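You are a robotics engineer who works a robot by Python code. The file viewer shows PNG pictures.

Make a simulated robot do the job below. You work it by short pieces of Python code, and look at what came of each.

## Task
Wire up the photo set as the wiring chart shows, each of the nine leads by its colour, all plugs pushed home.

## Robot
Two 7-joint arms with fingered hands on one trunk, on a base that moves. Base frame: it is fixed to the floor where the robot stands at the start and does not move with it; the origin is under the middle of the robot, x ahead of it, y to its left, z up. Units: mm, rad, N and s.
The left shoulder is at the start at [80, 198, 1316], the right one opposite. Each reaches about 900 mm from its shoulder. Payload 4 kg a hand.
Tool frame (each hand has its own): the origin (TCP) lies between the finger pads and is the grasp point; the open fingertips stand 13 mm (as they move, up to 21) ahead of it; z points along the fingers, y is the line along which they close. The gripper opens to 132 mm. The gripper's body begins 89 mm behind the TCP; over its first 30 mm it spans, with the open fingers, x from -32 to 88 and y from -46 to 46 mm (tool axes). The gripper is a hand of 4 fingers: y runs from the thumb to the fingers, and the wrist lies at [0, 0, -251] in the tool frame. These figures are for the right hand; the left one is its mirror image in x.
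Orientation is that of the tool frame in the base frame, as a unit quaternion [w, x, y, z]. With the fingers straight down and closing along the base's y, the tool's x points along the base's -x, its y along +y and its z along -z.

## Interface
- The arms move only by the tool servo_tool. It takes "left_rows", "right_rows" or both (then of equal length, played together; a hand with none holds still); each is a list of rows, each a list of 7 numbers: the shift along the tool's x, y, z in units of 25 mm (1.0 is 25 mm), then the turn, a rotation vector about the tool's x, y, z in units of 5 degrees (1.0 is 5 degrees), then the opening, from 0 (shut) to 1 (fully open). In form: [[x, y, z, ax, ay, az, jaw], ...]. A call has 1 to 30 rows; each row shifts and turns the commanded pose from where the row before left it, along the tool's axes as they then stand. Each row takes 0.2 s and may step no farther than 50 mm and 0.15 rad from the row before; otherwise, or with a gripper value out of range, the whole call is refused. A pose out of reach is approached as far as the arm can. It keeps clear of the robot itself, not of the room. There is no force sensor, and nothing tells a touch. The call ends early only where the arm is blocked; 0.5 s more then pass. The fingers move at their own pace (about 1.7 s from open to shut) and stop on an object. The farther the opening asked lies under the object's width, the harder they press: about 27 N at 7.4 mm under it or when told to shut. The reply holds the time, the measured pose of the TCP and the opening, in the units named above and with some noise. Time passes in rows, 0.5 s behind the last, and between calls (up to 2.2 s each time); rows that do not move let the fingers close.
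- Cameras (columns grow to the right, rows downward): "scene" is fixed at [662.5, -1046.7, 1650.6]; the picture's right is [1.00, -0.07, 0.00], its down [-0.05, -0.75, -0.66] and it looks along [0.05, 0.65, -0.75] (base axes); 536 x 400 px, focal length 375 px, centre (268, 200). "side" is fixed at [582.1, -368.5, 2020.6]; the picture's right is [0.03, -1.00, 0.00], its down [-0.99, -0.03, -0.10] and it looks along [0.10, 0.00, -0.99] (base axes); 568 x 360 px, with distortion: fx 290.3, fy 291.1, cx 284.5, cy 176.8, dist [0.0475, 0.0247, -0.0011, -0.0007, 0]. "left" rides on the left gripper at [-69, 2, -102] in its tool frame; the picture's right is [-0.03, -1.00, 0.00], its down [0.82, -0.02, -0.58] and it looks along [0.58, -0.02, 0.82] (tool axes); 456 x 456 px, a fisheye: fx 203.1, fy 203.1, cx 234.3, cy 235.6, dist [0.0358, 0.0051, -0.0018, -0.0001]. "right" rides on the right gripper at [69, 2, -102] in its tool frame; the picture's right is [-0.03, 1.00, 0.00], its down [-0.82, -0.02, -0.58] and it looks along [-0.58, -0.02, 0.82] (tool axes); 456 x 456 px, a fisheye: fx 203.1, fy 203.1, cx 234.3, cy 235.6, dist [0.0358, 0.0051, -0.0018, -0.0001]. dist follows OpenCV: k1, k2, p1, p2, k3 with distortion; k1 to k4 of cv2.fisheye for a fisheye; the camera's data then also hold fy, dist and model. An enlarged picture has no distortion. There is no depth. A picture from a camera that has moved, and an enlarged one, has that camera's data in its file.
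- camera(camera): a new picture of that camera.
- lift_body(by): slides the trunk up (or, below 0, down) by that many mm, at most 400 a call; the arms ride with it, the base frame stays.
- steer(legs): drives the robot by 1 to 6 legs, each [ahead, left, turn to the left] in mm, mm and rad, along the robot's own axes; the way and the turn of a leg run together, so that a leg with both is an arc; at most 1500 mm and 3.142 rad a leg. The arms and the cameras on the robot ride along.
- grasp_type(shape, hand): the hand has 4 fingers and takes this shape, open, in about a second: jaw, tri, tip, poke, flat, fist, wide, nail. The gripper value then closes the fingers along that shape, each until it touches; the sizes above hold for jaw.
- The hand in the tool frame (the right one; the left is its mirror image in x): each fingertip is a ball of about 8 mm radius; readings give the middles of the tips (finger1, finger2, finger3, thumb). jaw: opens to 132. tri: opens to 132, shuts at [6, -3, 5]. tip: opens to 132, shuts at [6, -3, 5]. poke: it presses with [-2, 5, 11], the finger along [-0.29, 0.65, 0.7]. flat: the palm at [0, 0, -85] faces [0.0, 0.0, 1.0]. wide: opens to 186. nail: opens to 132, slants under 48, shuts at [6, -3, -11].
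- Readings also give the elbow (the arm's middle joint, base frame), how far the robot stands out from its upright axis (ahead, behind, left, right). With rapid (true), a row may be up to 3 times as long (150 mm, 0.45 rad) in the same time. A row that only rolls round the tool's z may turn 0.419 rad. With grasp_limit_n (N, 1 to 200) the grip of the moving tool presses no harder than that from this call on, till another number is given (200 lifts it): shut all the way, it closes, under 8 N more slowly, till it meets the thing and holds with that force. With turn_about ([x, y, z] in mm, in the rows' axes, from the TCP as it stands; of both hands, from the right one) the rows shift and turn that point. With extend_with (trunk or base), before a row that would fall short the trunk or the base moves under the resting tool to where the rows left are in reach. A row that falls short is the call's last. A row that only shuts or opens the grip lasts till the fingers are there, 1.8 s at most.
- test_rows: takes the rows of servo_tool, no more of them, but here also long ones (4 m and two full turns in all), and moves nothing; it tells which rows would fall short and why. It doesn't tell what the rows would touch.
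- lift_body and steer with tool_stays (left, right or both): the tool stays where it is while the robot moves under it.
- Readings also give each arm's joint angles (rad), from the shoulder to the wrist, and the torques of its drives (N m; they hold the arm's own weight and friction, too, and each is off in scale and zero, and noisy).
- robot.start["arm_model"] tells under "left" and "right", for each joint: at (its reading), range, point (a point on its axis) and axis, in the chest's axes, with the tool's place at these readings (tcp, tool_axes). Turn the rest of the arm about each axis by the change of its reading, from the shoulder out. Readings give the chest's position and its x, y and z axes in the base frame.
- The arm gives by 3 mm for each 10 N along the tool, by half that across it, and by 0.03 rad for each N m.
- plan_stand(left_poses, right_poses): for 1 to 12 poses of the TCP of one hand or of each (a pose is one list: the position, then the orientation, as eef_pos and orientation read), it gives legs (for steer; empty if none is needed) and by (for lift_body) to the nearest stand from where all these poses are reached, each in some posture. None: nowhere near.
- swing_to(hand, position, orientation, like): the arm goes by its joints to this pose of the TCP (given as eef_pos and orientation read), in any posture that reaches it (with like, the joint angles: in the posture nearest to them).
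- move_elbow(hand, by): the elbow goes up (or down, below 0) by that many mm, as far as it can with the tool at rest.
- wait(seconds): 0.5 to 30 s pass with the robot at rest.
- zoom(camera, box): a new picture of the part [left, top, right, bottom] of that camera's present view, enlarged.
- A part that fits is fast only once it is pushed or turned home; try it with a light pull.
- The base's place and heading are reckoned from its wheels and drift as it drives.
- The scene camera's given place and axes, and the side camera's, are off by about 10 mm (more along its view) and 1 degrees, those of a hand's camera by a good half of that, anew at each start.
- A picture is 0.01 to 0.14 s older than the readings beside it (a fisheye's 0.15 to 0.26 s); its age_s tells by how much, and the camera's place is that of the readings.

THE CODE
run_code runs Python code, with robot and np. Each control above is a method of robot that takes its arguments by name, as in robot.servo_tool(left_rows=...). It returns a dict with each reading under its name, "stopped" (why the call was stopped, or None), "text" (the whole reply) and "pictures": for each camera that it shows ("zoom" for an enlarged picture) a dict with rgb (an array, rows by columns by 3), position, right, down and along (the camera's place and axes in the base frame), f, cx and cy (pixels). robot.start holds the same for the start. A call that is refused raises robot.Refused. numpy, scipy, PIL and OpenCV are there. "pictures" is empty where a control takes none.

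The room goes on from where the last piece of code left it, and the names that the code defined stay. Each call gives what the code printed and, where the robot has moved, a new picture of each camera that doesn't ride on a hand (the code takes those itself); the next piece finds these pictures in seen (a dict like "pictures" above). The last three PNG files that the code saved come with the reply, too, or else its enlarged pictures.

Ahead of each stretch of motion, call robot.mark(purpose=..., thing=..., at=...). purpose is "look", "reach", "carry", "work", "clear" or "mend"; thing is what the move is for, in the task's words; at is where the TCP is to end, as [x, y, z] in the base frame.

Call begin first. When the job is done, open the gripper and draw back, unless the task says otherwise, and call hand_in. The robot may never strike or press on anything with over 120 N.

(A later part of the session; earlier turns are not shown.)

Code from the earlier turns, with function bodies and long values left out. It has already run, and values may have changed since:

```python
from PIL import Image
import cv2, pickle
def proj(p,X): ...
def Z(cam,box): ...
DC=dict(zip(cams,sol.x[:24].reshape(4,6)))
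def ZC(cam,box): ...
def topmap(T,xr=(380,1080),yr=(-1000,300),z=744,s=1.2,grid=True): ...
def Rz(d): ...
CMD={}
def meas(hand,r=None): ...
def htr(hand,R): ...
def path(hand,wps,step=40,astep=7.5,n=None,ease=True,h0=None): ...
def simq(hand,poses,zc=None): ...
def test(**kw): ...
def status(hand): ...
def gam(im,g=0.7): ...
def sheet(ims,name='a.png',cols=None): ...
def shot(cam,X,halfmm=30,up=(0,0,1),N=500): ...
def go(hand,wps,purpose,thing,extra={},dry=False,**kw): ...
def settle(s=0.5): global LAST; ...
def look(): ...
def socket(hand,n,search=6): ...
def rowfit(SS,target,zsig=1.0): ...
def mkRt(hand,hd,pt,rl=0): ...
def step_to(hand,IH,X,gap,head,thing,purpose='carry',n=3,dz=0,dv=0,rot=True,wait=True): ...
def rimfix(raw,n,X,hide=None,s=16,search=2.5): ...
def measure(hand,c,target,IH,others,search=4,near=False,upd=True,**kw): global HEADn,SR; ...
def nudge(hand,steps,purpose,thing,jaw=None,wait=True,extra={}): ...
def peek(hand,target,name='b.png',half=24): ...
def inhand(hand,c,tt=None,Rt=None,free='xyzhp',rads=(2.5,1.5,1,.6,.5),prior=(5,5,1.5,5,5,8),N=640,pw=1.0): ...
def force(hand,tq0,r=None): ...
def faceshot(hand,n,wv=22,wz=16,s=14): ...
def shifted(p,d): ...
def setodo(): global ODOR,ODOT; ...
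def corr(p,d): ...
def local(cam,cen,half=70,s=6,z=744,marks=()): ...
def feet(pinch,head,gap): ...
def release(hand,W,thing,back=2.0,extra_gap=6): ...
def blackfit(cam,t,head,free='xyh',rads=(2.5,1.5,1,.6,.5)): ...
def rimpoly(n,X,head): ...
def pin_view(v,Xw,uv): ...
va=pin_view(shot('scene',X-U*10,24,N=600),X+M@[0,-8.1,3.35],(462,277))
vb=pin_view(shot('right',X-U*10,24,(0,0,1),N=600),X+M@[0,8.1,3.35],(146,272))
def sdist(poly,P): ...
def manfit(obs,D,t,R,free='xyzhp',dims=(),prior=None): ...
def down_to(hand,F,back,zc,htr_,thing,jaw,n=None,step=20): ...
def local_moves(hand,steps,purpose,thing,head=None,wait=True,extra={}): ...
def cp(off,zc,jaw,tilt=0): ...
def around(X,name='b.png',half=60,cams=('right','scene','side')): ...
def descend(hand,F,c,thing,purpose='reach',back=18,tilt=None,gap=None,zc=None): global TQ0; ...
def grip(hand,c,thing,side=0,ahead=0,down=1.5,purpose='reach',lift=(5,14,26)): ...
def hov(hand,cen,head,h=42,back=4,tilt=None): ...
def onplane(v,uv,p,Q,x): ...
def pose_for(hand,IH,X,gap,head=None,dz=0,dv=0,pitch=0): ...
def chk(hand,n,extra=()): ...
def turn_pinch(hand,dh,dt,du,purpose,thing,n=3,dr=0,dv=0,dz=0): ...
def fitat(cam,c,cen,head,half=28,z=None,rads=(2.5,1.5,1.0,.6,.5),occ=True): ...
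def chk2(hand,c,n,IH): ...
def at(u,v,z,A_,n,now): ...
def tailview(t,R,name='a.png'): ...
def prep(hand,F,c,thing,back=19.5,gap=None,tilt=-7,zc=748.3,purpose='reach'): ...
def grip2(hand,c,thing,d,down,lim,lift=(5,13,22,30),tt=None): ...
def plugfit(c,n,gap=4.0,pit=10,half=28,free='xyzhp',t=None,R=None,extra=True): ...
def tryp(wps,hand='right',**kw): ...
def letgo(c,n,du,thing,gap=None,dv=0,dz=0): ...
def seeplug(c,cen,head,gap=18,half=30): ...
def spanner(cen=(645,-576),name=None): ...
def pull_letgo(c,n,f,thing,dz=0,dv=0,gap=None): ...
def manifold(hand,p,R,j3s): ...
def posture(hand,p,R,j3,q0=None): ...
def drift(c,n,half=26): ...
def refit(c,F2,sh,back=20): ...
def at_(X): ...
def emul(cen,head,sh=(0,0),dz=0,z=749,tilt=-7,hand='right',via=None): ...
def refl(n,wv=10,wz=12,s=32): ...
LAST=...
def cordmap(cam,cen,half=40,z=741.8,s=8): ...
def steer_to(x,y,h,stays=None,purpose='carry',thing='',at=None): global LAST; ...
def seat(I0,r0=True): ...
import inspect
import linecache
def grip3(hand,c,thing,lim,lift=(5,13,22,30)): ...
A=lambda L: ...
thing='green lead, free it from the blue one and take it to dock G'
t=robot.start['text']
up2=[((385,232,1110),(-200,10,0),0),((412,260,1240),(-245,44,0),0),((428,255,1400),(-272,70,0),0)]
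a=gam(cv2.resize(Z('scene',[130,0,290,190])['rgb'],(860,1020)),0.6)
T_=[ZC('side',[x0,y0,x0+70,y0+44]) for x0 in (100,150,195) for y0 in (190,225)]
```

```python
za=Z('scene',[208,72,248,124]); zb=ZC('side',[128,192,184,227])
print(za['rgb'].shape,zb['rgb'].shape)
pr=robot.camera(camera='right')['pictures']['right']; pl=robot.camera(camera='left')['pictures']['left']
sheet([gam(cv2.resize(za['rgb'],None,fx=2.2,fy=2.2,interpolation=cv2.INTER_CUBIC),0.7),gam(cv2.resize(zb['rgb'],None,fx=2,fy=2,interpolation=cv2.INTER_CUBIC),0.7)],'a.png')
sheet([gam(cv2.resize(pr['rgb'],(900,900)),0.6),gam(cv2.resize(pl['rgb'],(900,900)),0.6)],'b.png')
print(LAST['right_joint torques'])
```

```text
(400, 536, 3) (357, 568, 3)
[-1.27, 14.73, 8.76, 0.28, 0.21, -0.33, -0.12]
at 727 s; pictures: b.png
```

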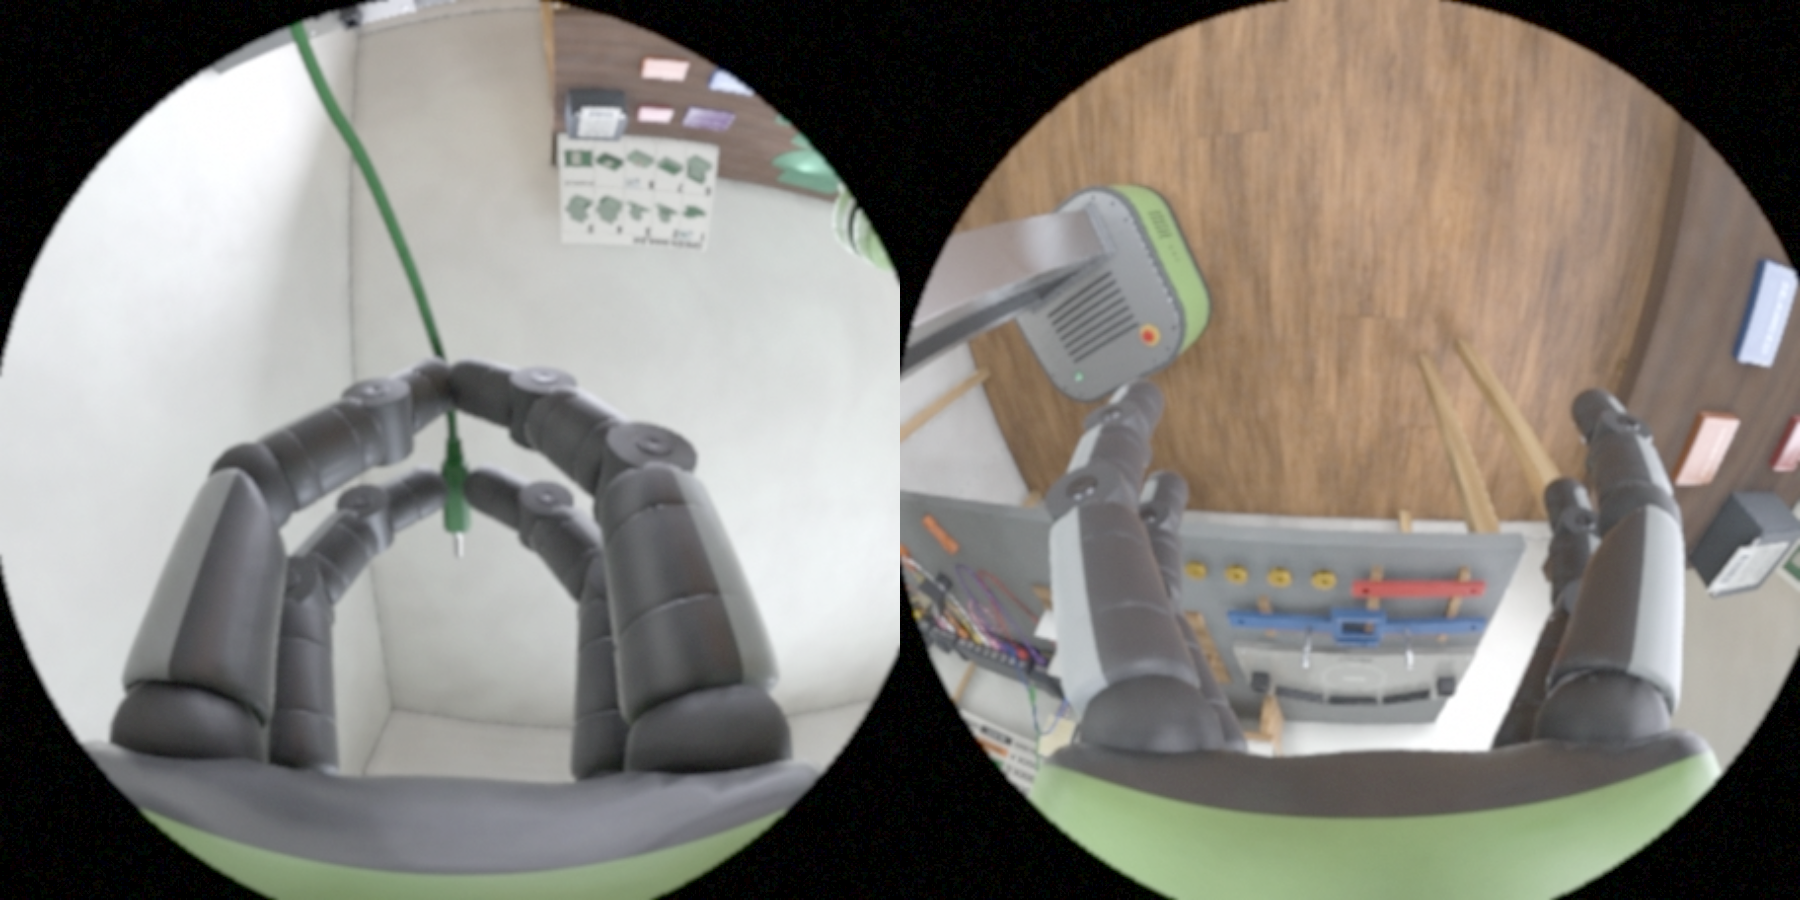

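```python
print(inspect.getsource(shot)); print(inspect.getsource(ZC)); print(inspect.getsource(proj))
def ray(v,u):
    d=v['along']+v['right']*(u[0]-v['cx'])/v['f']+v['down']*(u[1]-v['cy'])/v['f']; return np.array(v['position'],float),d/np.linalg.norm(d)
def tri(*R):
    A_=np.zeros((3,3)); b=np.zeros(3)
    for o,d in R: M=np.eye(3)-np.outer(d,d); A_+=M; b+=M@o
    X=np.linalg.solve(A_,b); return X,[round(float(np.linalg.norm(np.cross(X-o,d))),1) for o,d in R]
C0=np.array([580,20,930.])
va=shot('scene',C0,110,(0,0,1),N=640); vb=shot('side',C0,110,(1,0,0),N=640); vl=shot('left',C0,130,(0,0,1),N=640)
sheet([gam(v['rgb'],0.7) for v in (va,vb,vl)],'a.png')
```

```text
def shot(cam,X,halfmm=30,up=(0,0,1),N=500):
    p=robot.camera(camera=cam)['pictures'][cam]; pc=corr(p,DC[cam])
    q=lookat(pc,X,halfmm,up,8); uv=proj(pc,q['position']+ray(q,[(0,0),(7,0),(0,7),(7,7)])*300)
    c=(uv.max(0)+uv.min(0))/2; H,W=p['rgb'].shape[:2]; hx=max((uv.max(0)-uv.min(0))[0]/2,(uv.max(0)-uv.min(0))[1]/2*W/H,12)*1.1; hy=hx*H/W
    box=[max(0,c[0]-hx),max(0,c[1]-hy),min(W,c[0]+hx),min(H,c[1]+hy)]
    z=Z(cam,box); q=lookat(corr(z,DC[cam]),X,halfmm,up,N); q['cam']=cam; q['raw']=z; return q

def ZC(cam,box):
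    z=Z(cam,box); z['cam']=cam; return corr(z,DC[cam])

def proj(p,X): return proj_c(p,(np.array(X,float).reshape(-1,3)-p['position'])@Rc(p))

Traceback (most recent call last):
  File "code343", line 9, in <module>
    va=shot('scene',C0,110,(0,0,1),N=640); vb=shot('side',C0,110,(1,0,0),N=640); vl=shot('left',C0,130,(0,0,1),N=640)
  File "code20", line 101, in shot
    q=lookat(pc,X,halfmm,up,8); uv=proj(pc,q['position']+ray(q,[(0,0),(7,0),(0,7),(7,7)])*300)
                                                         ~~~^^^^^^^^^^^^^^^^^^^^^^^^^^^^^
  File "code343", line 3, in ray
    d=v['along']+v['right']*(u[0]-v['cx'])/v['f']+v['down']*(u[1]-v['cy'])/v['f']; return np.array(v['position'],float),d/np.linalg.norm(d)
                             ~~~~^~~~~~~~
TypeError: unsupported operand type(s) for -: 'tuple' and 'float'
at 727 s; pictures: none, as the robot has not moved
```

```python
import ast
ks=sorted([k for k in linecache.cache if k.startswith('code')],key=lambda s:int(''.join(ch for ch in s if ch.isdigit()) or 0))
found={}
for k in ks:
    if int(k[4:])>=343: continue
    s=''.join(linecache.cache[k][2])
    try: tr=ast.parse(s)
    except: continue
    for n in tr.body:
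        if isinstance(n,ast.FunctionDef) and n.name in('ray','tri','A','run','test'): found[n.name]=(k,ast.get_source_segment(s,n))
for n,(k,s) in found.items():
    if n in('ray','tri','A'): print(k,s)
for n in ('ray','tri'):
    if n in found: exec(found[n][1],globals())
def tri3(*R):
    A_=np.zeros((3,3)); b=np.zeros(3); L=[]
    for v,u in R:
        o=np.array(v['position'],float); d=ray(v,[u])[0]; d=d/np.linalg.norm(d); L.append((o,d)); M=np.eye(3)-np.outer(d,d); A_+=M; b+=M@o
    X=np.linalg.solve(A_,b); return X,[round(float(np.linalg.norm(np.cross(X-o,d))),1) for o,d in L]
C0=np.array([580,20,930.])
va=shot('scene',C0,110,(0,0,1),N=640); vb=shot('side',C0,110,(1,0,0),N=640); vl=shot('left',C0,130,(0,0,1),N=640)
sheet([gam(v['rgb'],0.7) for v in (va,vb,vl)],'a.png')
```

```text
code4 def ray(p,uv): return ray_c(p,uv)@Rc(p).T
code4 def tri(obs):
    A=np.zeros((3,3));b=np.zeros(3)
    for p,uv in obs:
        d=ray(p,uv)[0]; M=np.eye(3)-np.outer(d,d); A+=M; b+=M@p['position']
    X=np.linalg.solve(A,b)
    return X,[float(np.linalg.norm(np.cross(X-p['position'],ray(p,uv)[0]))) for p,uv in obs]
at 727 s; pictures: a.png
```

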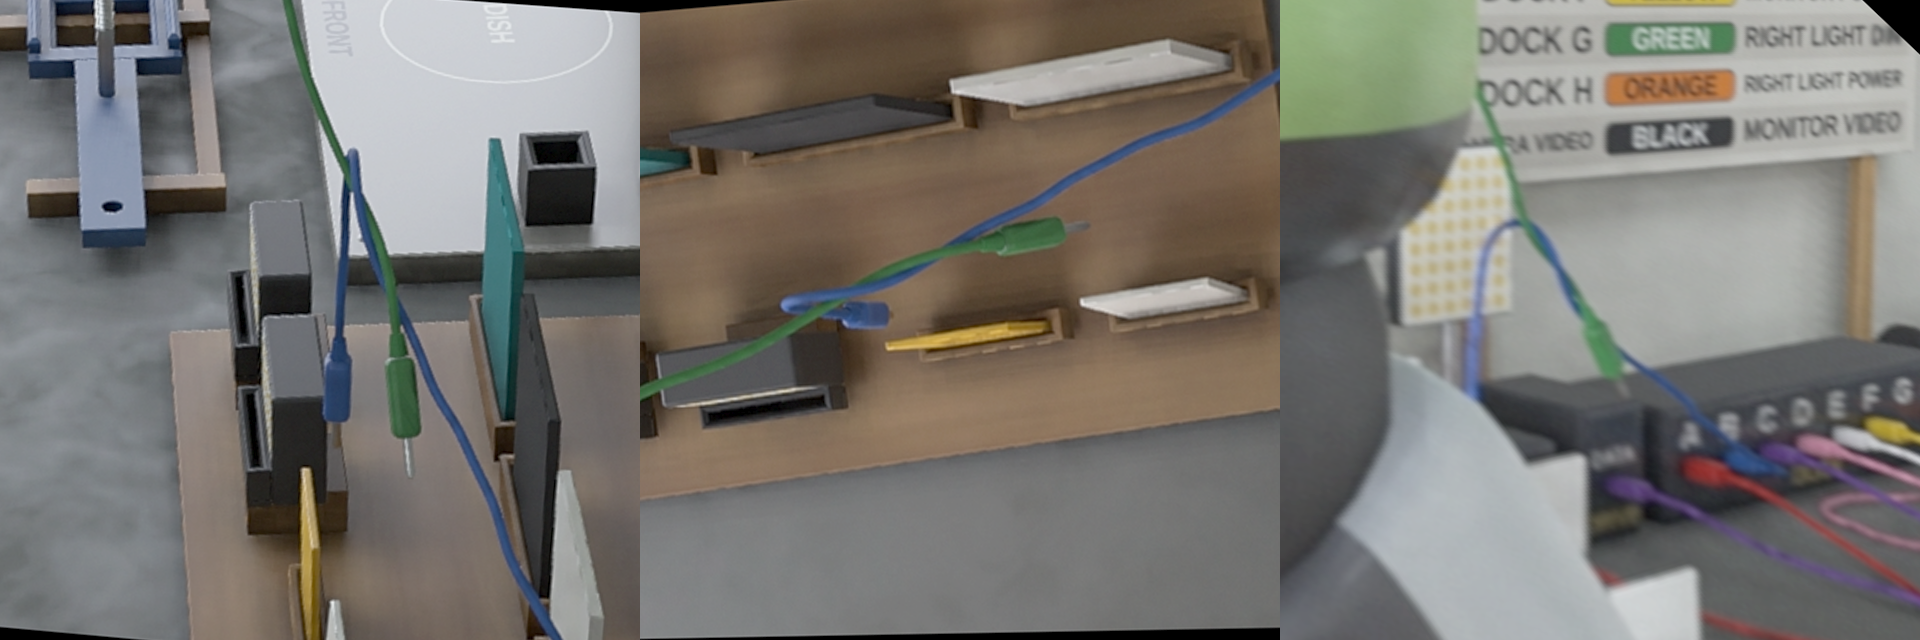

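```python
print('apex',tri3((va,(352,152)),(vb,(147,302))))
print('gplug',tri3((va,(402,395)),(vb,(390,236))))
print('gtip',tri3((va,(409,476)),(vb,(447,226))))
print('bplug',tri3((va,(337,388)),(vb,(228,315))))
print('x1',tri3((va,(352,190)),(vb,(205,295))))
print('x2',tri3((va,(390,290)),(vb,(315,252))))
print('white card top',tri3((va,(333,602)),(vb,(442,300))),'yellow',tri3((va,(305,470)),(vb,(247,346))),'white panel',tri3((va,(565,472)),(vb,(312,85))),'block',tri3((va,(295,317)),(vb,(18,380))))
C1=tri3((va,(370,240)),(vb,(260,275)))[0]; print(C1)
wa=shot('scene',C1,50,(0,0,1),N=640); wb=shot('side',C1,50,(1,0,0),N=640); wl=shot('left',C1,70,(0,0,1),N=640)
sheet([gam(v['rgb'],0.7) for v in (wa,wb,wl)],'a.png')
```

```text
apex (array([586.8 ,  68.43, 968.04]), [0.8, 0.8])
gplug (array([609.33,  -0.21, 914.1 ]), [0.5, 0.5])
gtip (array([613.01, -13.21, 889.54]), [0.3, 0.3])
bplug (array([581.4 ,  81.67, 857.52]), [0.2, 0.2])
x1 (array([588.7 ,  48.5 , 965.08]), [0.3, 0.3])
x2 (array([603.66,  15.98, 946.11]), [0.7, 0.7])
white card top (array([586.07,  12.84, 812.13]), [0.6, 0.6]) yellow (array([568.99,  91.35, 812.04]), [0.1, 0.1]) white panel (array([666.51,  53.03, 845.19]), [0.1, 0.1]) block (array([556.33, 185.46, 817.21]), [1.0, 1.0])
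[595.76  32.41 955.32]
at 727 s; pictures: a.png
```

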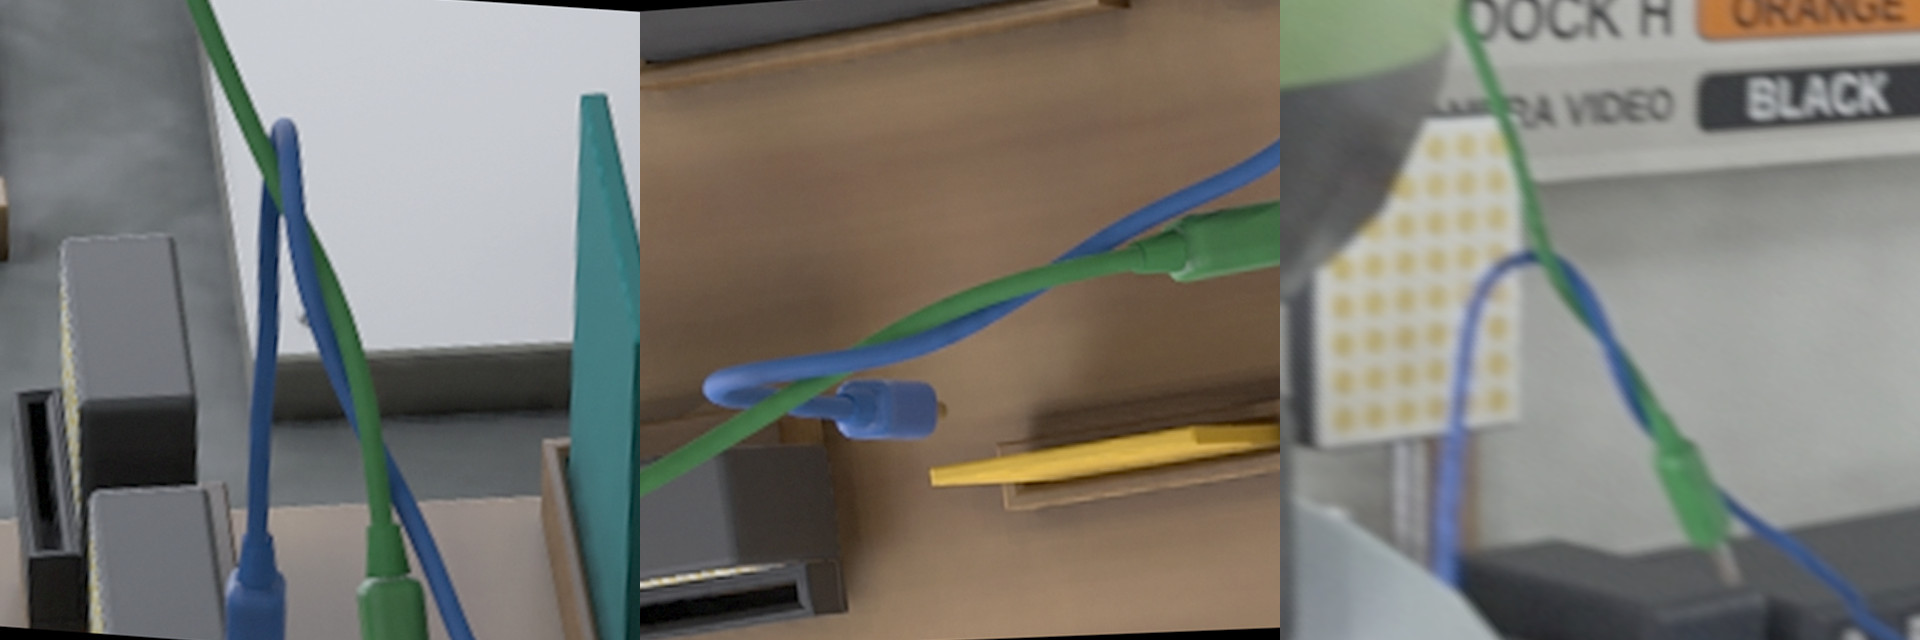

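```python
b0=np.array(LAST['robot x, y, heading']); print(b0, htr('left',CMD['left'][1]))
def tocur(p,h,S):
    a=np.degrees(b0[2])-S[2]; q=Rz(a)@(np.array(p,float)-[S[0],S[1],0])+[b0[0],b0[1],0]; return q,(h[0]+a,h[1],h[2])
def wp(L,S): return [(*tocur(p,h,S),j) for p,h,j in L]
S=(300,-430,10)
for hd_ in (105,125,145):
    fd=-Rz(hd_)[:,0]; G_=np.array([630,-185,930.])
    L=[((400,110,985),(30,-20,0),0.6),(G_-fd*150+[0,0,35],(hd_-25,-60,0),0.3),(G_-fd*60,(hd_,-89,0),0.2),(G_,(hd_,-89,0),0.2),
       (G_+[20,10,-30],(hd_-50,-50,0),0),((730,-130,840),(20,-12,0),0),((790,-110,783),(8.4,0,0),0)]
    W_=wp(L,S); h0=htr('left',CMD['left'][1])[0]
    P=path('left',W_,h0=h0,step=60,astep=14); t=test(left=P); print(hd_,len(P),t['text'][:400]); print(simq('left',P)[::3])
print(tryp(A([((430,150,1490),(-277,72,0),0)]),step=30,astep=7))
print(tryp([(np.array([430,150,1490.]),(83,72,0),0),(np.array([430,150,1560.]),(83,75,0),0),(np.array([440,110,1720.]),(80,85,0),0)],step=30,astep=7))
```

```text
[ 206.   -186.6     0.52] [ 9.64  0.22 -0.13]
105 23 left hand would fall short: row 3, 4, 5, 6, 7, 8, 9, 10, 11, 12, 13, 14, 15, 16, 17, 18, 19, 20 (row 3: joint 3, 6 at its end (1 is at the shoulder); short by 16.0 mm and 0.087 rad; another posture of the arm reaches the last pose; with extend_with the robot looks for a place from which the rows are in reach)
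left fingertips at the last pose, as now bent (base frame): [[577.0, 207.0, 778.0], [609.
[[ 1.37 -0.22  1.32  0.96  1.83  2.82 -1.31  0.16]
 [ 1.02 -0.59  1.62  0.91  1.59  2.82 -0.45 49.66]
 [ 0.78 -0.16  1.62  0.07  2.1   2.82  0.61 91.89]
 [ 0.85 -0.37  1.62  0.07  2.81  2.82  1.24 68.51]
 [ 0.64 -0.44  1.61  0.07  2.82  2.82  1.27 51.21]
 [ 0.36 -0.22  1.53  0.07  2.5   2.82  1.06 35.16]
 [ 0.12 -0.08  1.4   0.21  2.17  2.69  0.79  0.03]
 [ 0.06 -0.04  0.99  0.63  2.48  1.99  0.87  0.03]]
125 26 left hand would fall short: row 3, 4, 5, 6, 7, 8, 9, 10, 11, 12, 13, 14, 15, 16, 17, 18, 19, 20, 21, 22, 23 (row 3: joint 3, 6 at its end (1 is at the shoulder); short by 13.0 mm and 0.087 rad; another posture of the arm reaches the last pose; with extend_with the robot looks for a place from which the rows are in reach)
left fingertips at the last pose, as now bent (base frame): [[577.0, 207.0, 7
[[ 1.36 -0.22  1.32  0.96  1.83  2.82 -1.31  0.15]
 [ 1.04 -0.59  1.62  0.92  1.59  2.82 -0.48 46.37]
 [ 0.93 -0.17  1.62  0.07  1.96  2.82  0.42 98.63]
 [ 0.96 -0.35  1.62  0.07  2.65  2.82  1.15 76.37]
 [ 1.02 -0.57  1.62  0.07  2.82  2.82  1.19 78.34]
 [ 0.65 -0.43  1.62  0.08  2.82  2.82  1.32 24.72]
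 [ 0.36 -0.22  1.56  0.09  2.48  2.78  1.15  0.03]
 [ 0.12 -0.11  1.48  0.14  2.33  2.47  0.98  0.04]
 [ 0.06 -0.06  1.17  0.39  2.54  1.87  0.93  0.02]]
145 28 left hand would fall short: row 3, 4, 5, 6, 7, 8, 9, 10, 11, 12, 13, 14, 15, 16, 17, 18, 19, 20, 21, 22, 23, 24 (row 3: joint 3, 6 at its end (1 is at the shoulder); short by 16.0 mm and 0.105 rad; another posture of the arm reaches the last pose; with extend_with the robot looks for a place from which the rows are in reach)
left fingertips at the last pose, as now bent (base frame): [[577.0, 207.
[[  1.35  -0.23   1.32   0.96   1.82   2.82  -1.31   0.15]
 [  1.03  -0.6    1.62   0.92   1.59   2.82  -0.46  48.42]
 [  1.02  -0.97   1.62   1.21   1.94   2.82   0.41 110.33]
 [  1.12  -1.11   1.62   1.18   2.57   2.82   1.26  86.52]
 [  1.33  -1.11   1.62   0.81   2.82   2.82   1.34  65.01]
 [  1.49  -1.11   1.62   0.07   2.82   2.82   0.89 170.46]
 [  0.56  -0.53   1.25   0.91   2.79   2.8    1.62   0.01]
 [  0.27  -0.25   1.45   0.37   2.36   2.75   1.16   0.05]
 [  0.08  -0.13   1.34   0.38   2.3    2.39   0.89   0.03]
 [  0.07  -0.01   0.99   0.54   2.56   1.84   0.9    0.  ]]
 row 4, 5, 6, 7, 8, 9, 10, 11, 12, 13, 14, 15, 16, 17, 18, 19, 20, 21, 22, 23, 24, 25 (row 4: the arm would meet the other arm; short by 6.0 mm and 0.262 rad; another posture of the arm reaches the last n54
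ok n15
at 727 s; pictures: scene, side
```

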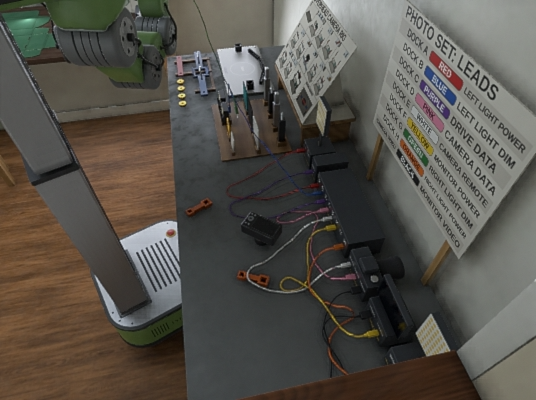

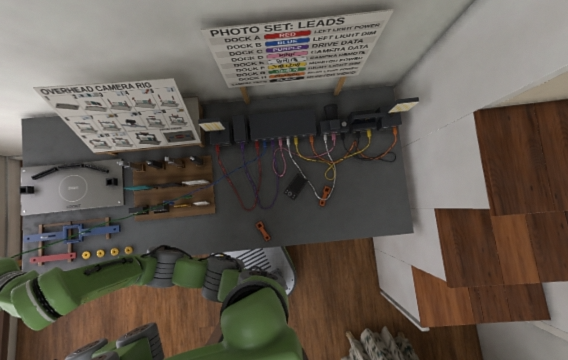

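```python
ps=robot.camera(camera='side')['pictures']['side']; ps['cam']='side'; pc=corr(ps,DC['side'])
im=topmap([pc],(-700,700),(-1400,500),0,0.7)
im2=topmap([pc],(-700,700),(-1400,500),300,0.7)
Image.fromarray(gam(im,0.7)).save('a.png')
pl=robot.camera(camera='left')['pictures']['left']
sheet([gam(cv2.resize(Z('side',[320,290,440,360])['rgb'],(900,570)),0.6),gam(cv2.resize(Z('left',[0,60,200,260])['rgb'],(700,700)),0.6)],'b.png')
print(LAST['stands out'])
```

```text
[449.0, 275.0, 717.0, 291.0]
at 727 s; pictures: a.png, b.png
```

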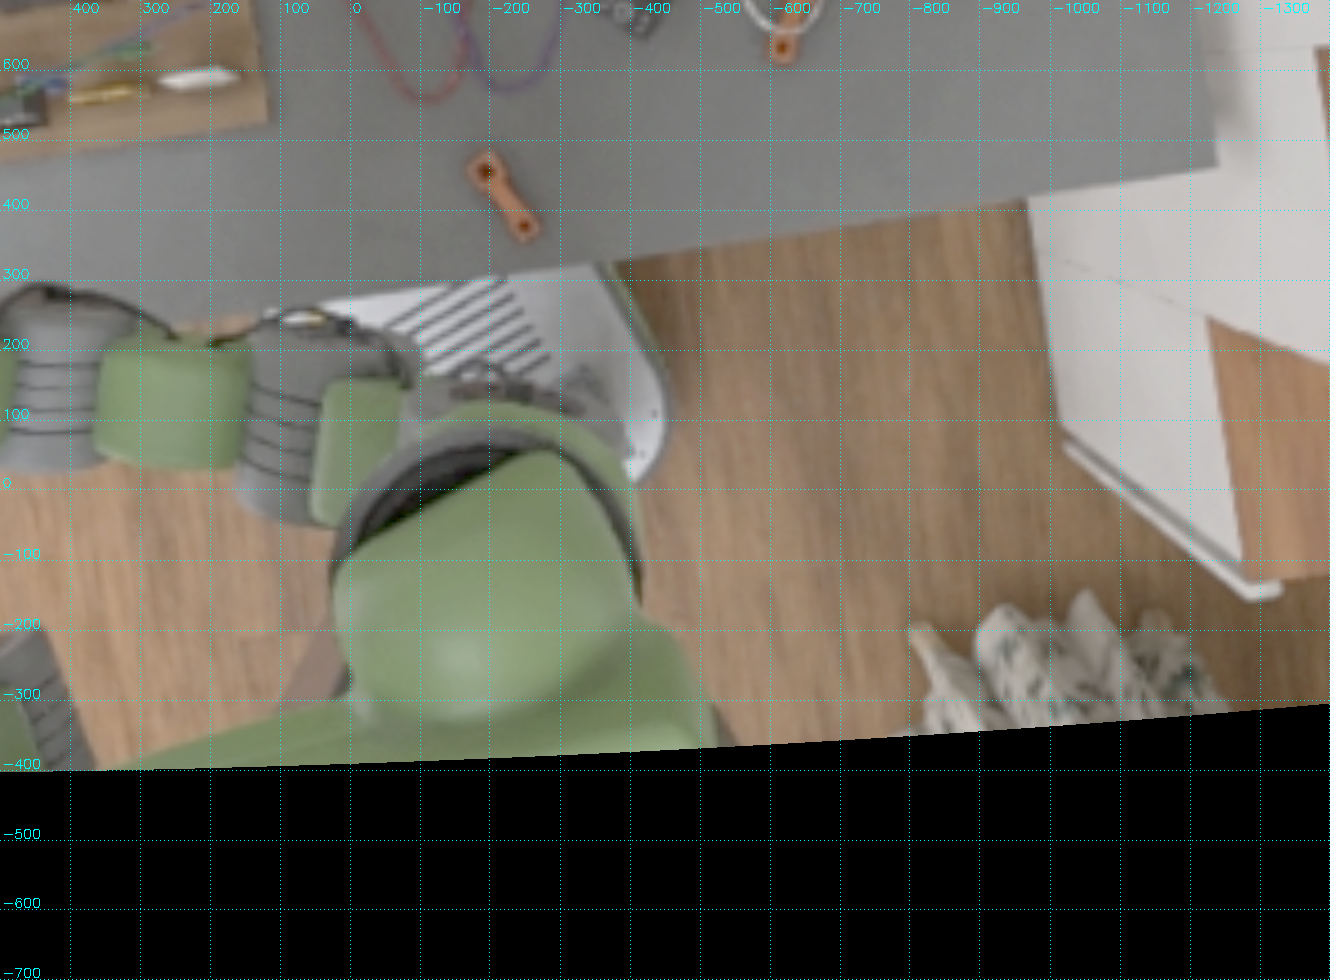

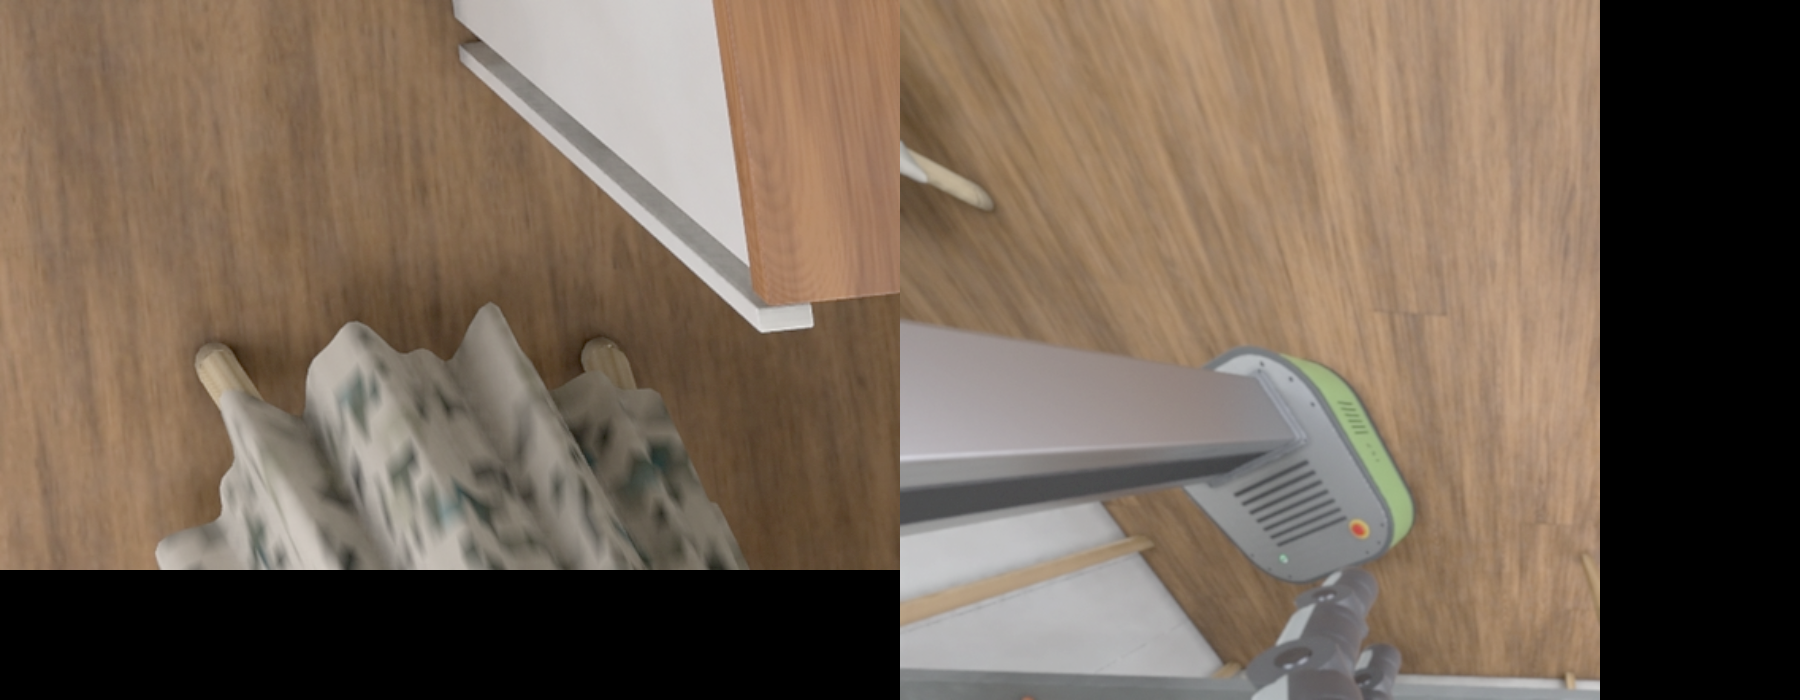

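```python
def leg(b,x,y,h):
    th=h-b[2]; D=Rz(-np.degrees(b[2]))[:2,:2]@np.array([x-b[0],y-b[1]])
    V=np.eye(2) if abs(th)<1e-4 else np.array([[np.sin(th),-(1-np.cos(th))],[1-np.cos(th),np.sin(th)]])/th
    a=np.linalg.solve(V,D); return [float(a[0]),float(a[1]),float(th)]
b=np.array(LAST['robot x, y, heading']); H=meas('right')[0]; rel=Rz(-np.degrees(b[2]))[:2,:2]@(H[:2]-b[:2]); print(rel)
Bp=np.array([845,-268,775.]); legs=[]; bb=b.copy()
for hx,hy,hh in ((288,112,17.5),(203,-72,6)):
    n=np.r_[np.array([hx,hy])-Rz(hh)[:2,:2]@rel,np.radians(hh)]; L=leg(bb,*n); legs.append(L)
    for s in (0.25,.5,.75,1):
        th=L[2]*s; V=np.array([[np.sin(th),-(1-np.cos(th))],[1-np.cos(th),np.sin(th)]])/L[2]; pos=bb[:2]+Rz(np.degrees(bb[2]))[:2,:2]@V@L[:2]
        h=pos+Rz(np.degrees(bb[2]+th))[:2,:2]@rel; print(pos,h,np.linalg.norm(np.r_[h,H[2]]-Bp).round())
    bb=n
print(legs,np.linalg.norm(H-Bp))
thing='green lead, free it from the blue one'
robot.mark(purpose='mend',thing=thing,at=[203.,-72.,float(H[2])])
LAST=robot.steer(legs=legs); print(LAST['stopped'],LAST['robot x, y, heading'])
for hd in ('right','left'): CMD[hd][:2]=meas(hd)
status('right'); print(LAST['right_fingertips'])
C0=np.array([545,-165,960.])
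va=shot('scene',C0,170,(0,0,1),N=800); vb=shot('side',C0,170,(1,0,0),N=800)
sheet([gam(v['rgb'],0.7) for v in (va,vb)],'a.png')
```

```text
[413.55 277.4 ]
[ 150.64 -213.74] [395.63 219.81] 910.0
[  93.92 -237.88] [361.69 181.97] 907.0
[  35.98 -258.96] [325.78 146.  ] 910.0
[ -23.   -276.92] [288. 112.] 918.0
[ -59.87 -308.38] [270.24  64.46] 910.0
[ -98.28 -337.94] [250.12  17.87] 907.0
[-138.12 -365.54] [227.69 -27.66] 909.0
[-179.29 -391.11] [203. -72.] 915.0
[[-246.46892917302756, 9.007203669065097, -0.21356738090099237], [-176.56993944296912, -80.10300290786934, -0.20071286397934787]] 916.4271765939725
None [-190.8, -397.1, 0.111]
right t 731.0 pos [ 189.1  -72.5 1398.8] htr [65.2  69.66 -0.27] cmd-meas [0. 0. 0.] gap 2.0 q [-0.916, 0.717, 0.602, 1.737, 2.382, 2.328, 0.702] chest [-190.5, -395.6, 1317.5]
[[18.0, 5.2, 4.6], [-18.3, 8.8, 4.7], [-18.3, -10.5, 4.0], [17.9, -5.8, 4.4]]
at 733 s; pictures: scene, side, a.png
```

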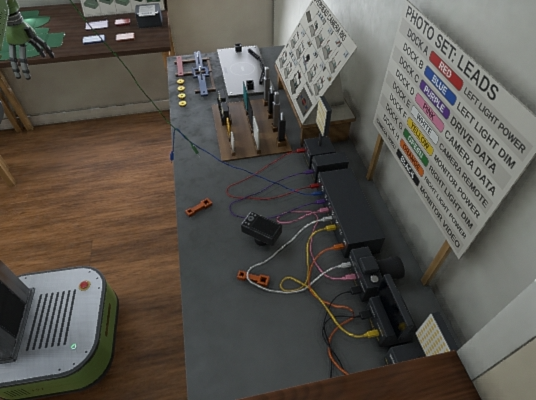

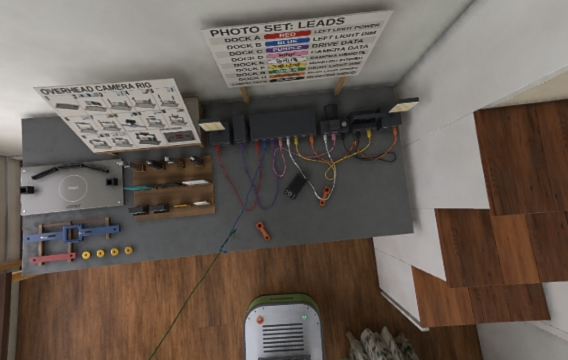

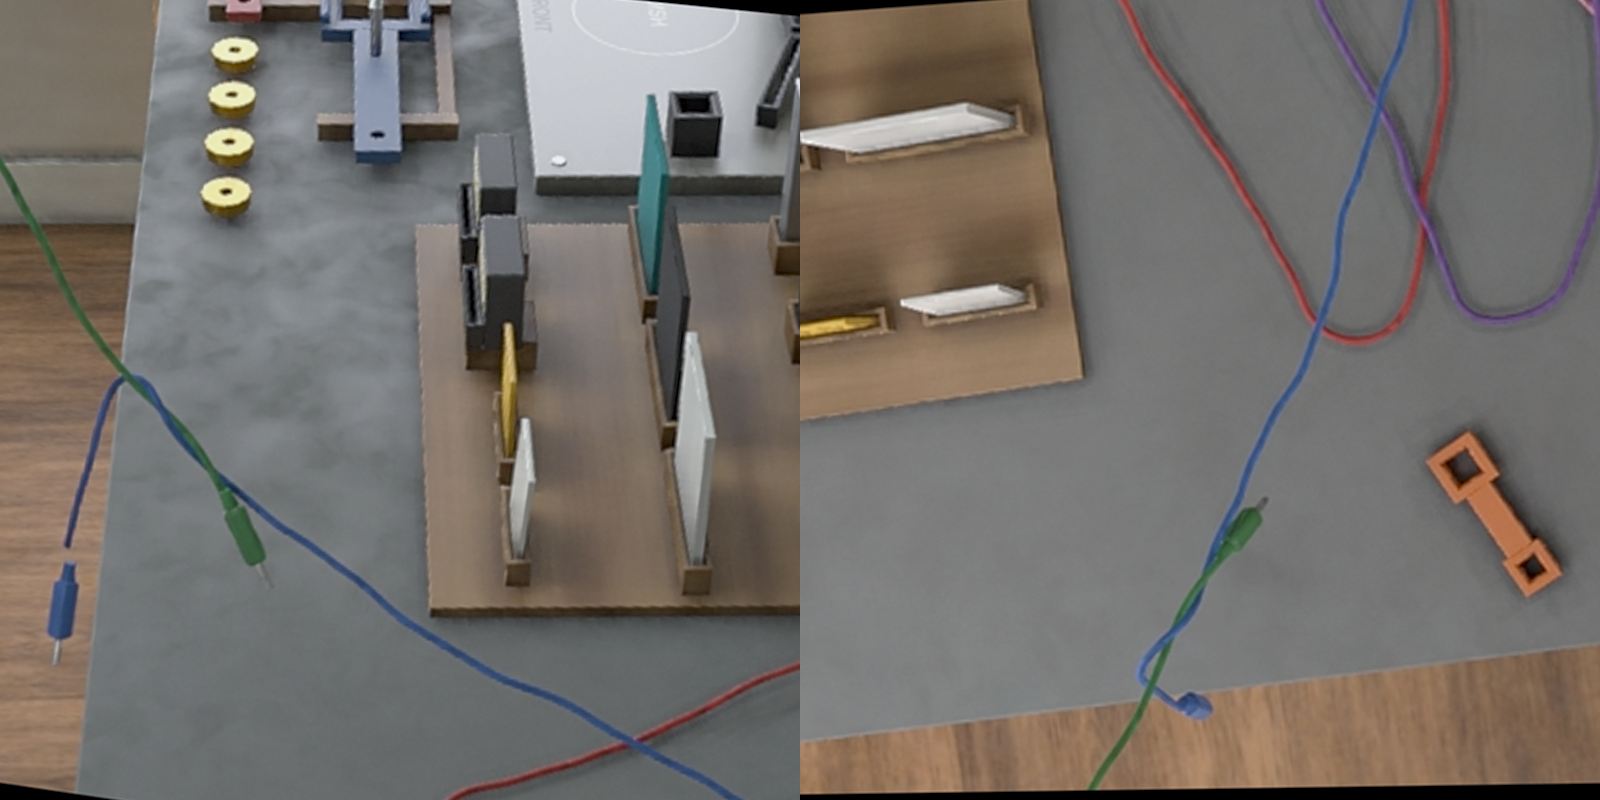

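```python
print('apex',tri3((va,(133,377)),(vb,(345,660))))
print('gplug',tri3((va,(245,535)),(vb,(443,530))))
print('bplug',tri3((va,(63,608)),(vb,(395,705))))
print('xA',tri3((va,(212,472)),(vb,(415,565))))
settle(1.0)
C0=np.array([470,-160,950.])
va=shot('scene',C0,110,(0,0,1),N=800); vb=shot('side',C0,110,(1,0,0),N=800)
sheet([gam(v['rgb'],0.7) for v in (va,vb)],'a.png')
for H_ in [(300,-100,1620),(320,-110,1700),(330,-110,1780)]:
    print(H_,np.linalg.norm(np.array(H_)-Bp),tryp([(np.array(H_,float),(55,82,0),0)],step=30,astep=7))
```

```text
apex (array([ 426.1 , -137.21,  938.21]), [3.9, 3.9])
gplug (array([ 479.47, -170.57,  880.64]), [3.0, 3.0])
bplug (array([ 381.69, -130.86,  787.96]), [4.7, 4.7])
xA (array([ 465.31, -162.97,  909.17]), [3.9, 3.9])
(300, -100, 1620) 1019.447889791332 ok n10
(320, -110, 1700) 1075.2739185900493 ok n13
(330, -110, 1780) 1140.2692664454305 ok n16
at 736 s; pictures: scene, side, a.png
```

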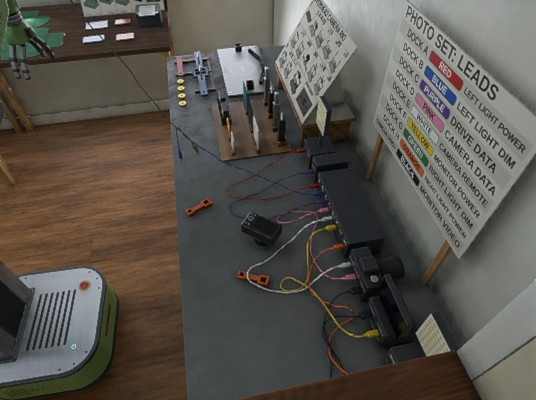

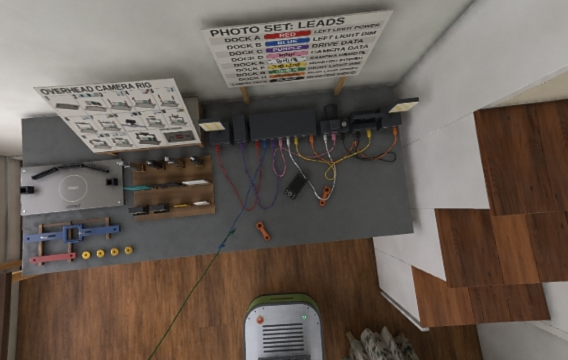

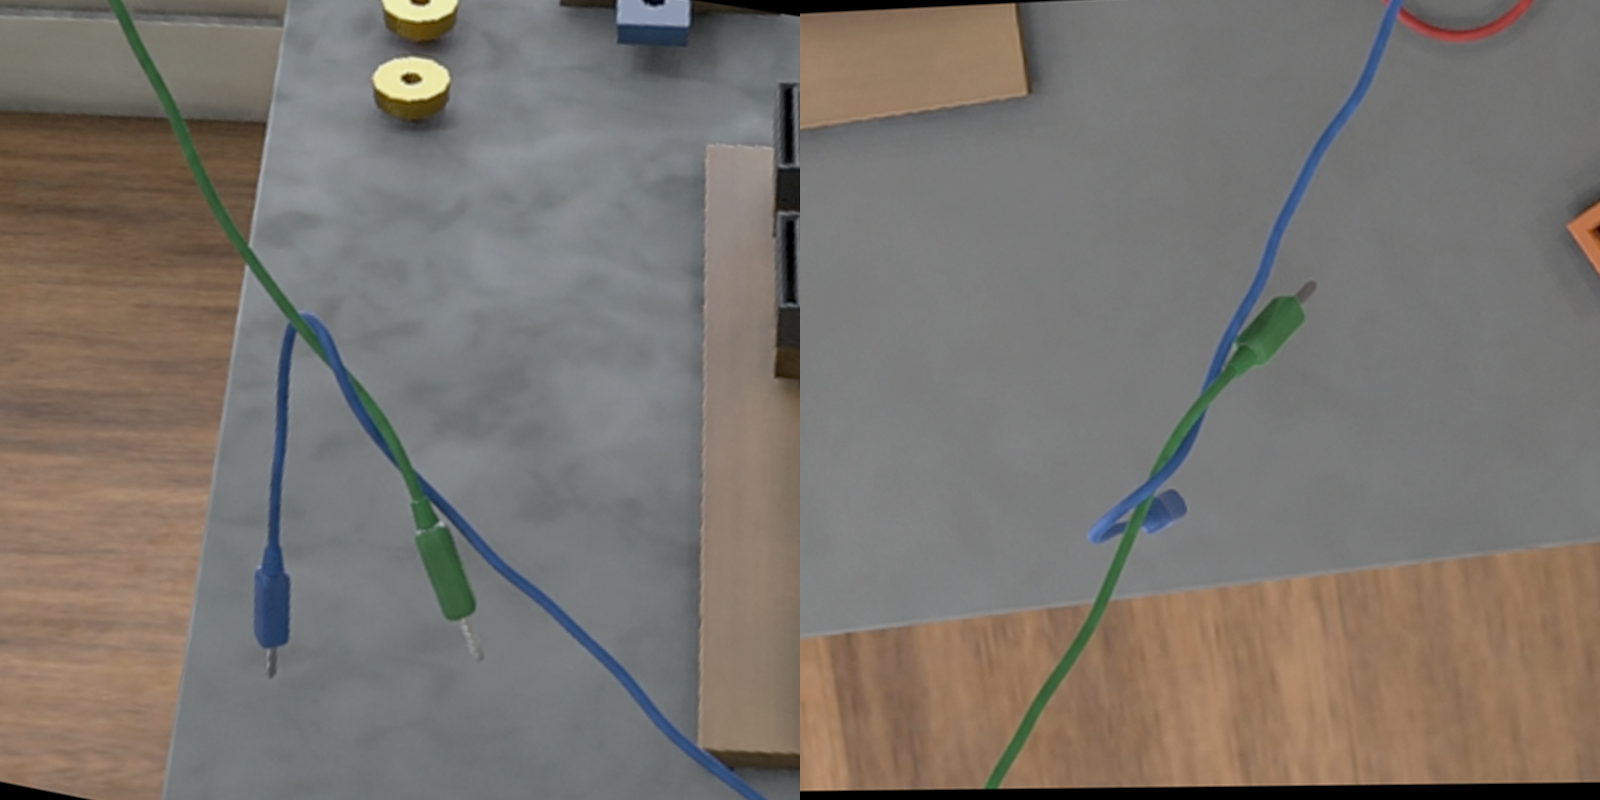

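```python
ok=go('right',[((285,-82,1555),(58,80,0),0),((268,-72,1620),(58,82,0),0),((248,-64,1665),(58,84,0),0)],'mend',thing,step=22,astep=6); settle(1.0); print(LAST['right_fingertips'])
sheet([gam(cv2.resize(Z('scene',[100,0,340,240])['rgb'],(1000,1000)),0.6)],'a.png')
T_=[ZC('side',[x0,y0,x0+70,y0+44]) for x0 in (185,230) for y0 in (135,165,195,225)]
Image.fromarray(topmap(T_,(350,880),(-400,50),743,2.2)).save('b.png')
```

```text
right t 740.2 pos [ 251.6  -63.1 1664.9] htr [57.41 83.83  0.91] cmd-meas [-3.6 -0.9  0.1] gap 2.0 q [-0.862, 1.471, 0.436, 1.175, 2.532, 1.977, 0.92] chest [-187.8, -394.5, 1318.5]
[[18.0, 5.2, 4.6], [-18.3, 8.8, 4.7], [-18.3, -10.5, 4.0], [17.9, -5.8, 4.4]]
at 745 s; pictures: scene, side, a.png, b.png
```

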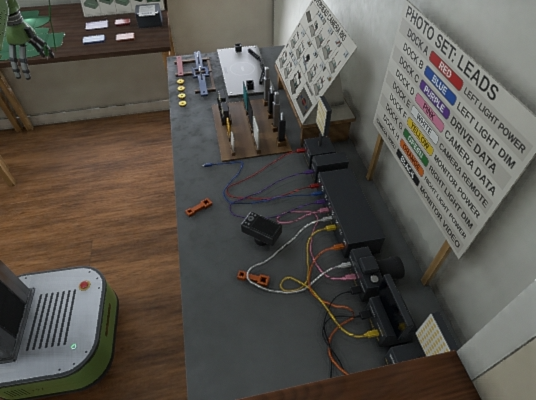

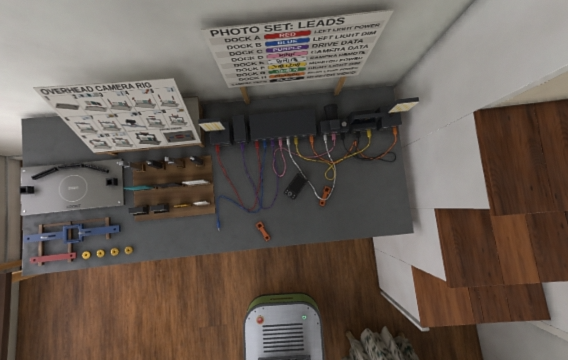

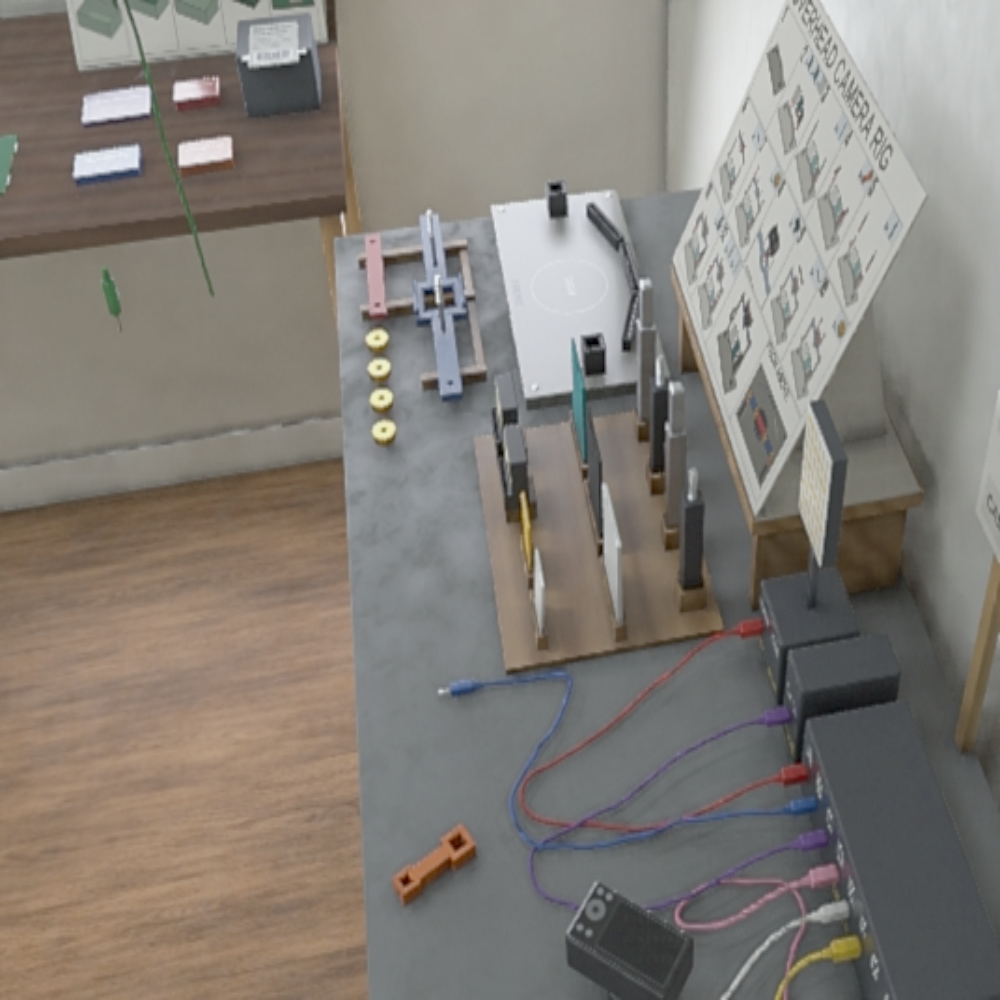

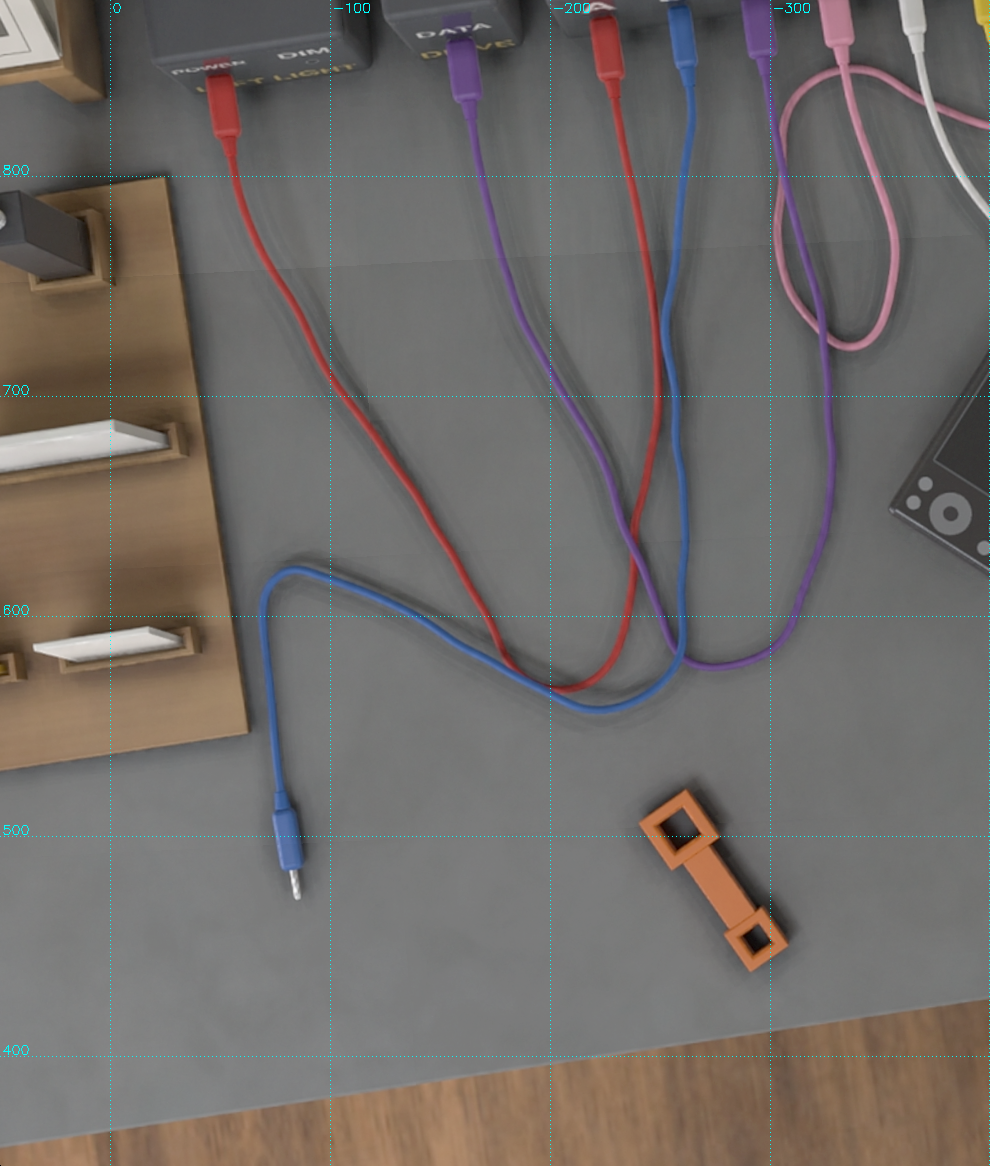

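```python
ims=[]
for i in range(6):
    z=robot.zoom(camera='scene',box=[70,0,230,120]); ims.append(gam(z['pictures']['zoom']['rgb'],0.7)); print(z.get('t'),end=' ')
Image.fromarray(np.vstack([np.hstack(ims[:3]),np.hstack(ims[3:])])).save('a.png')
```

```text
None None None None None None
at 749 s; pictures: a.png
```

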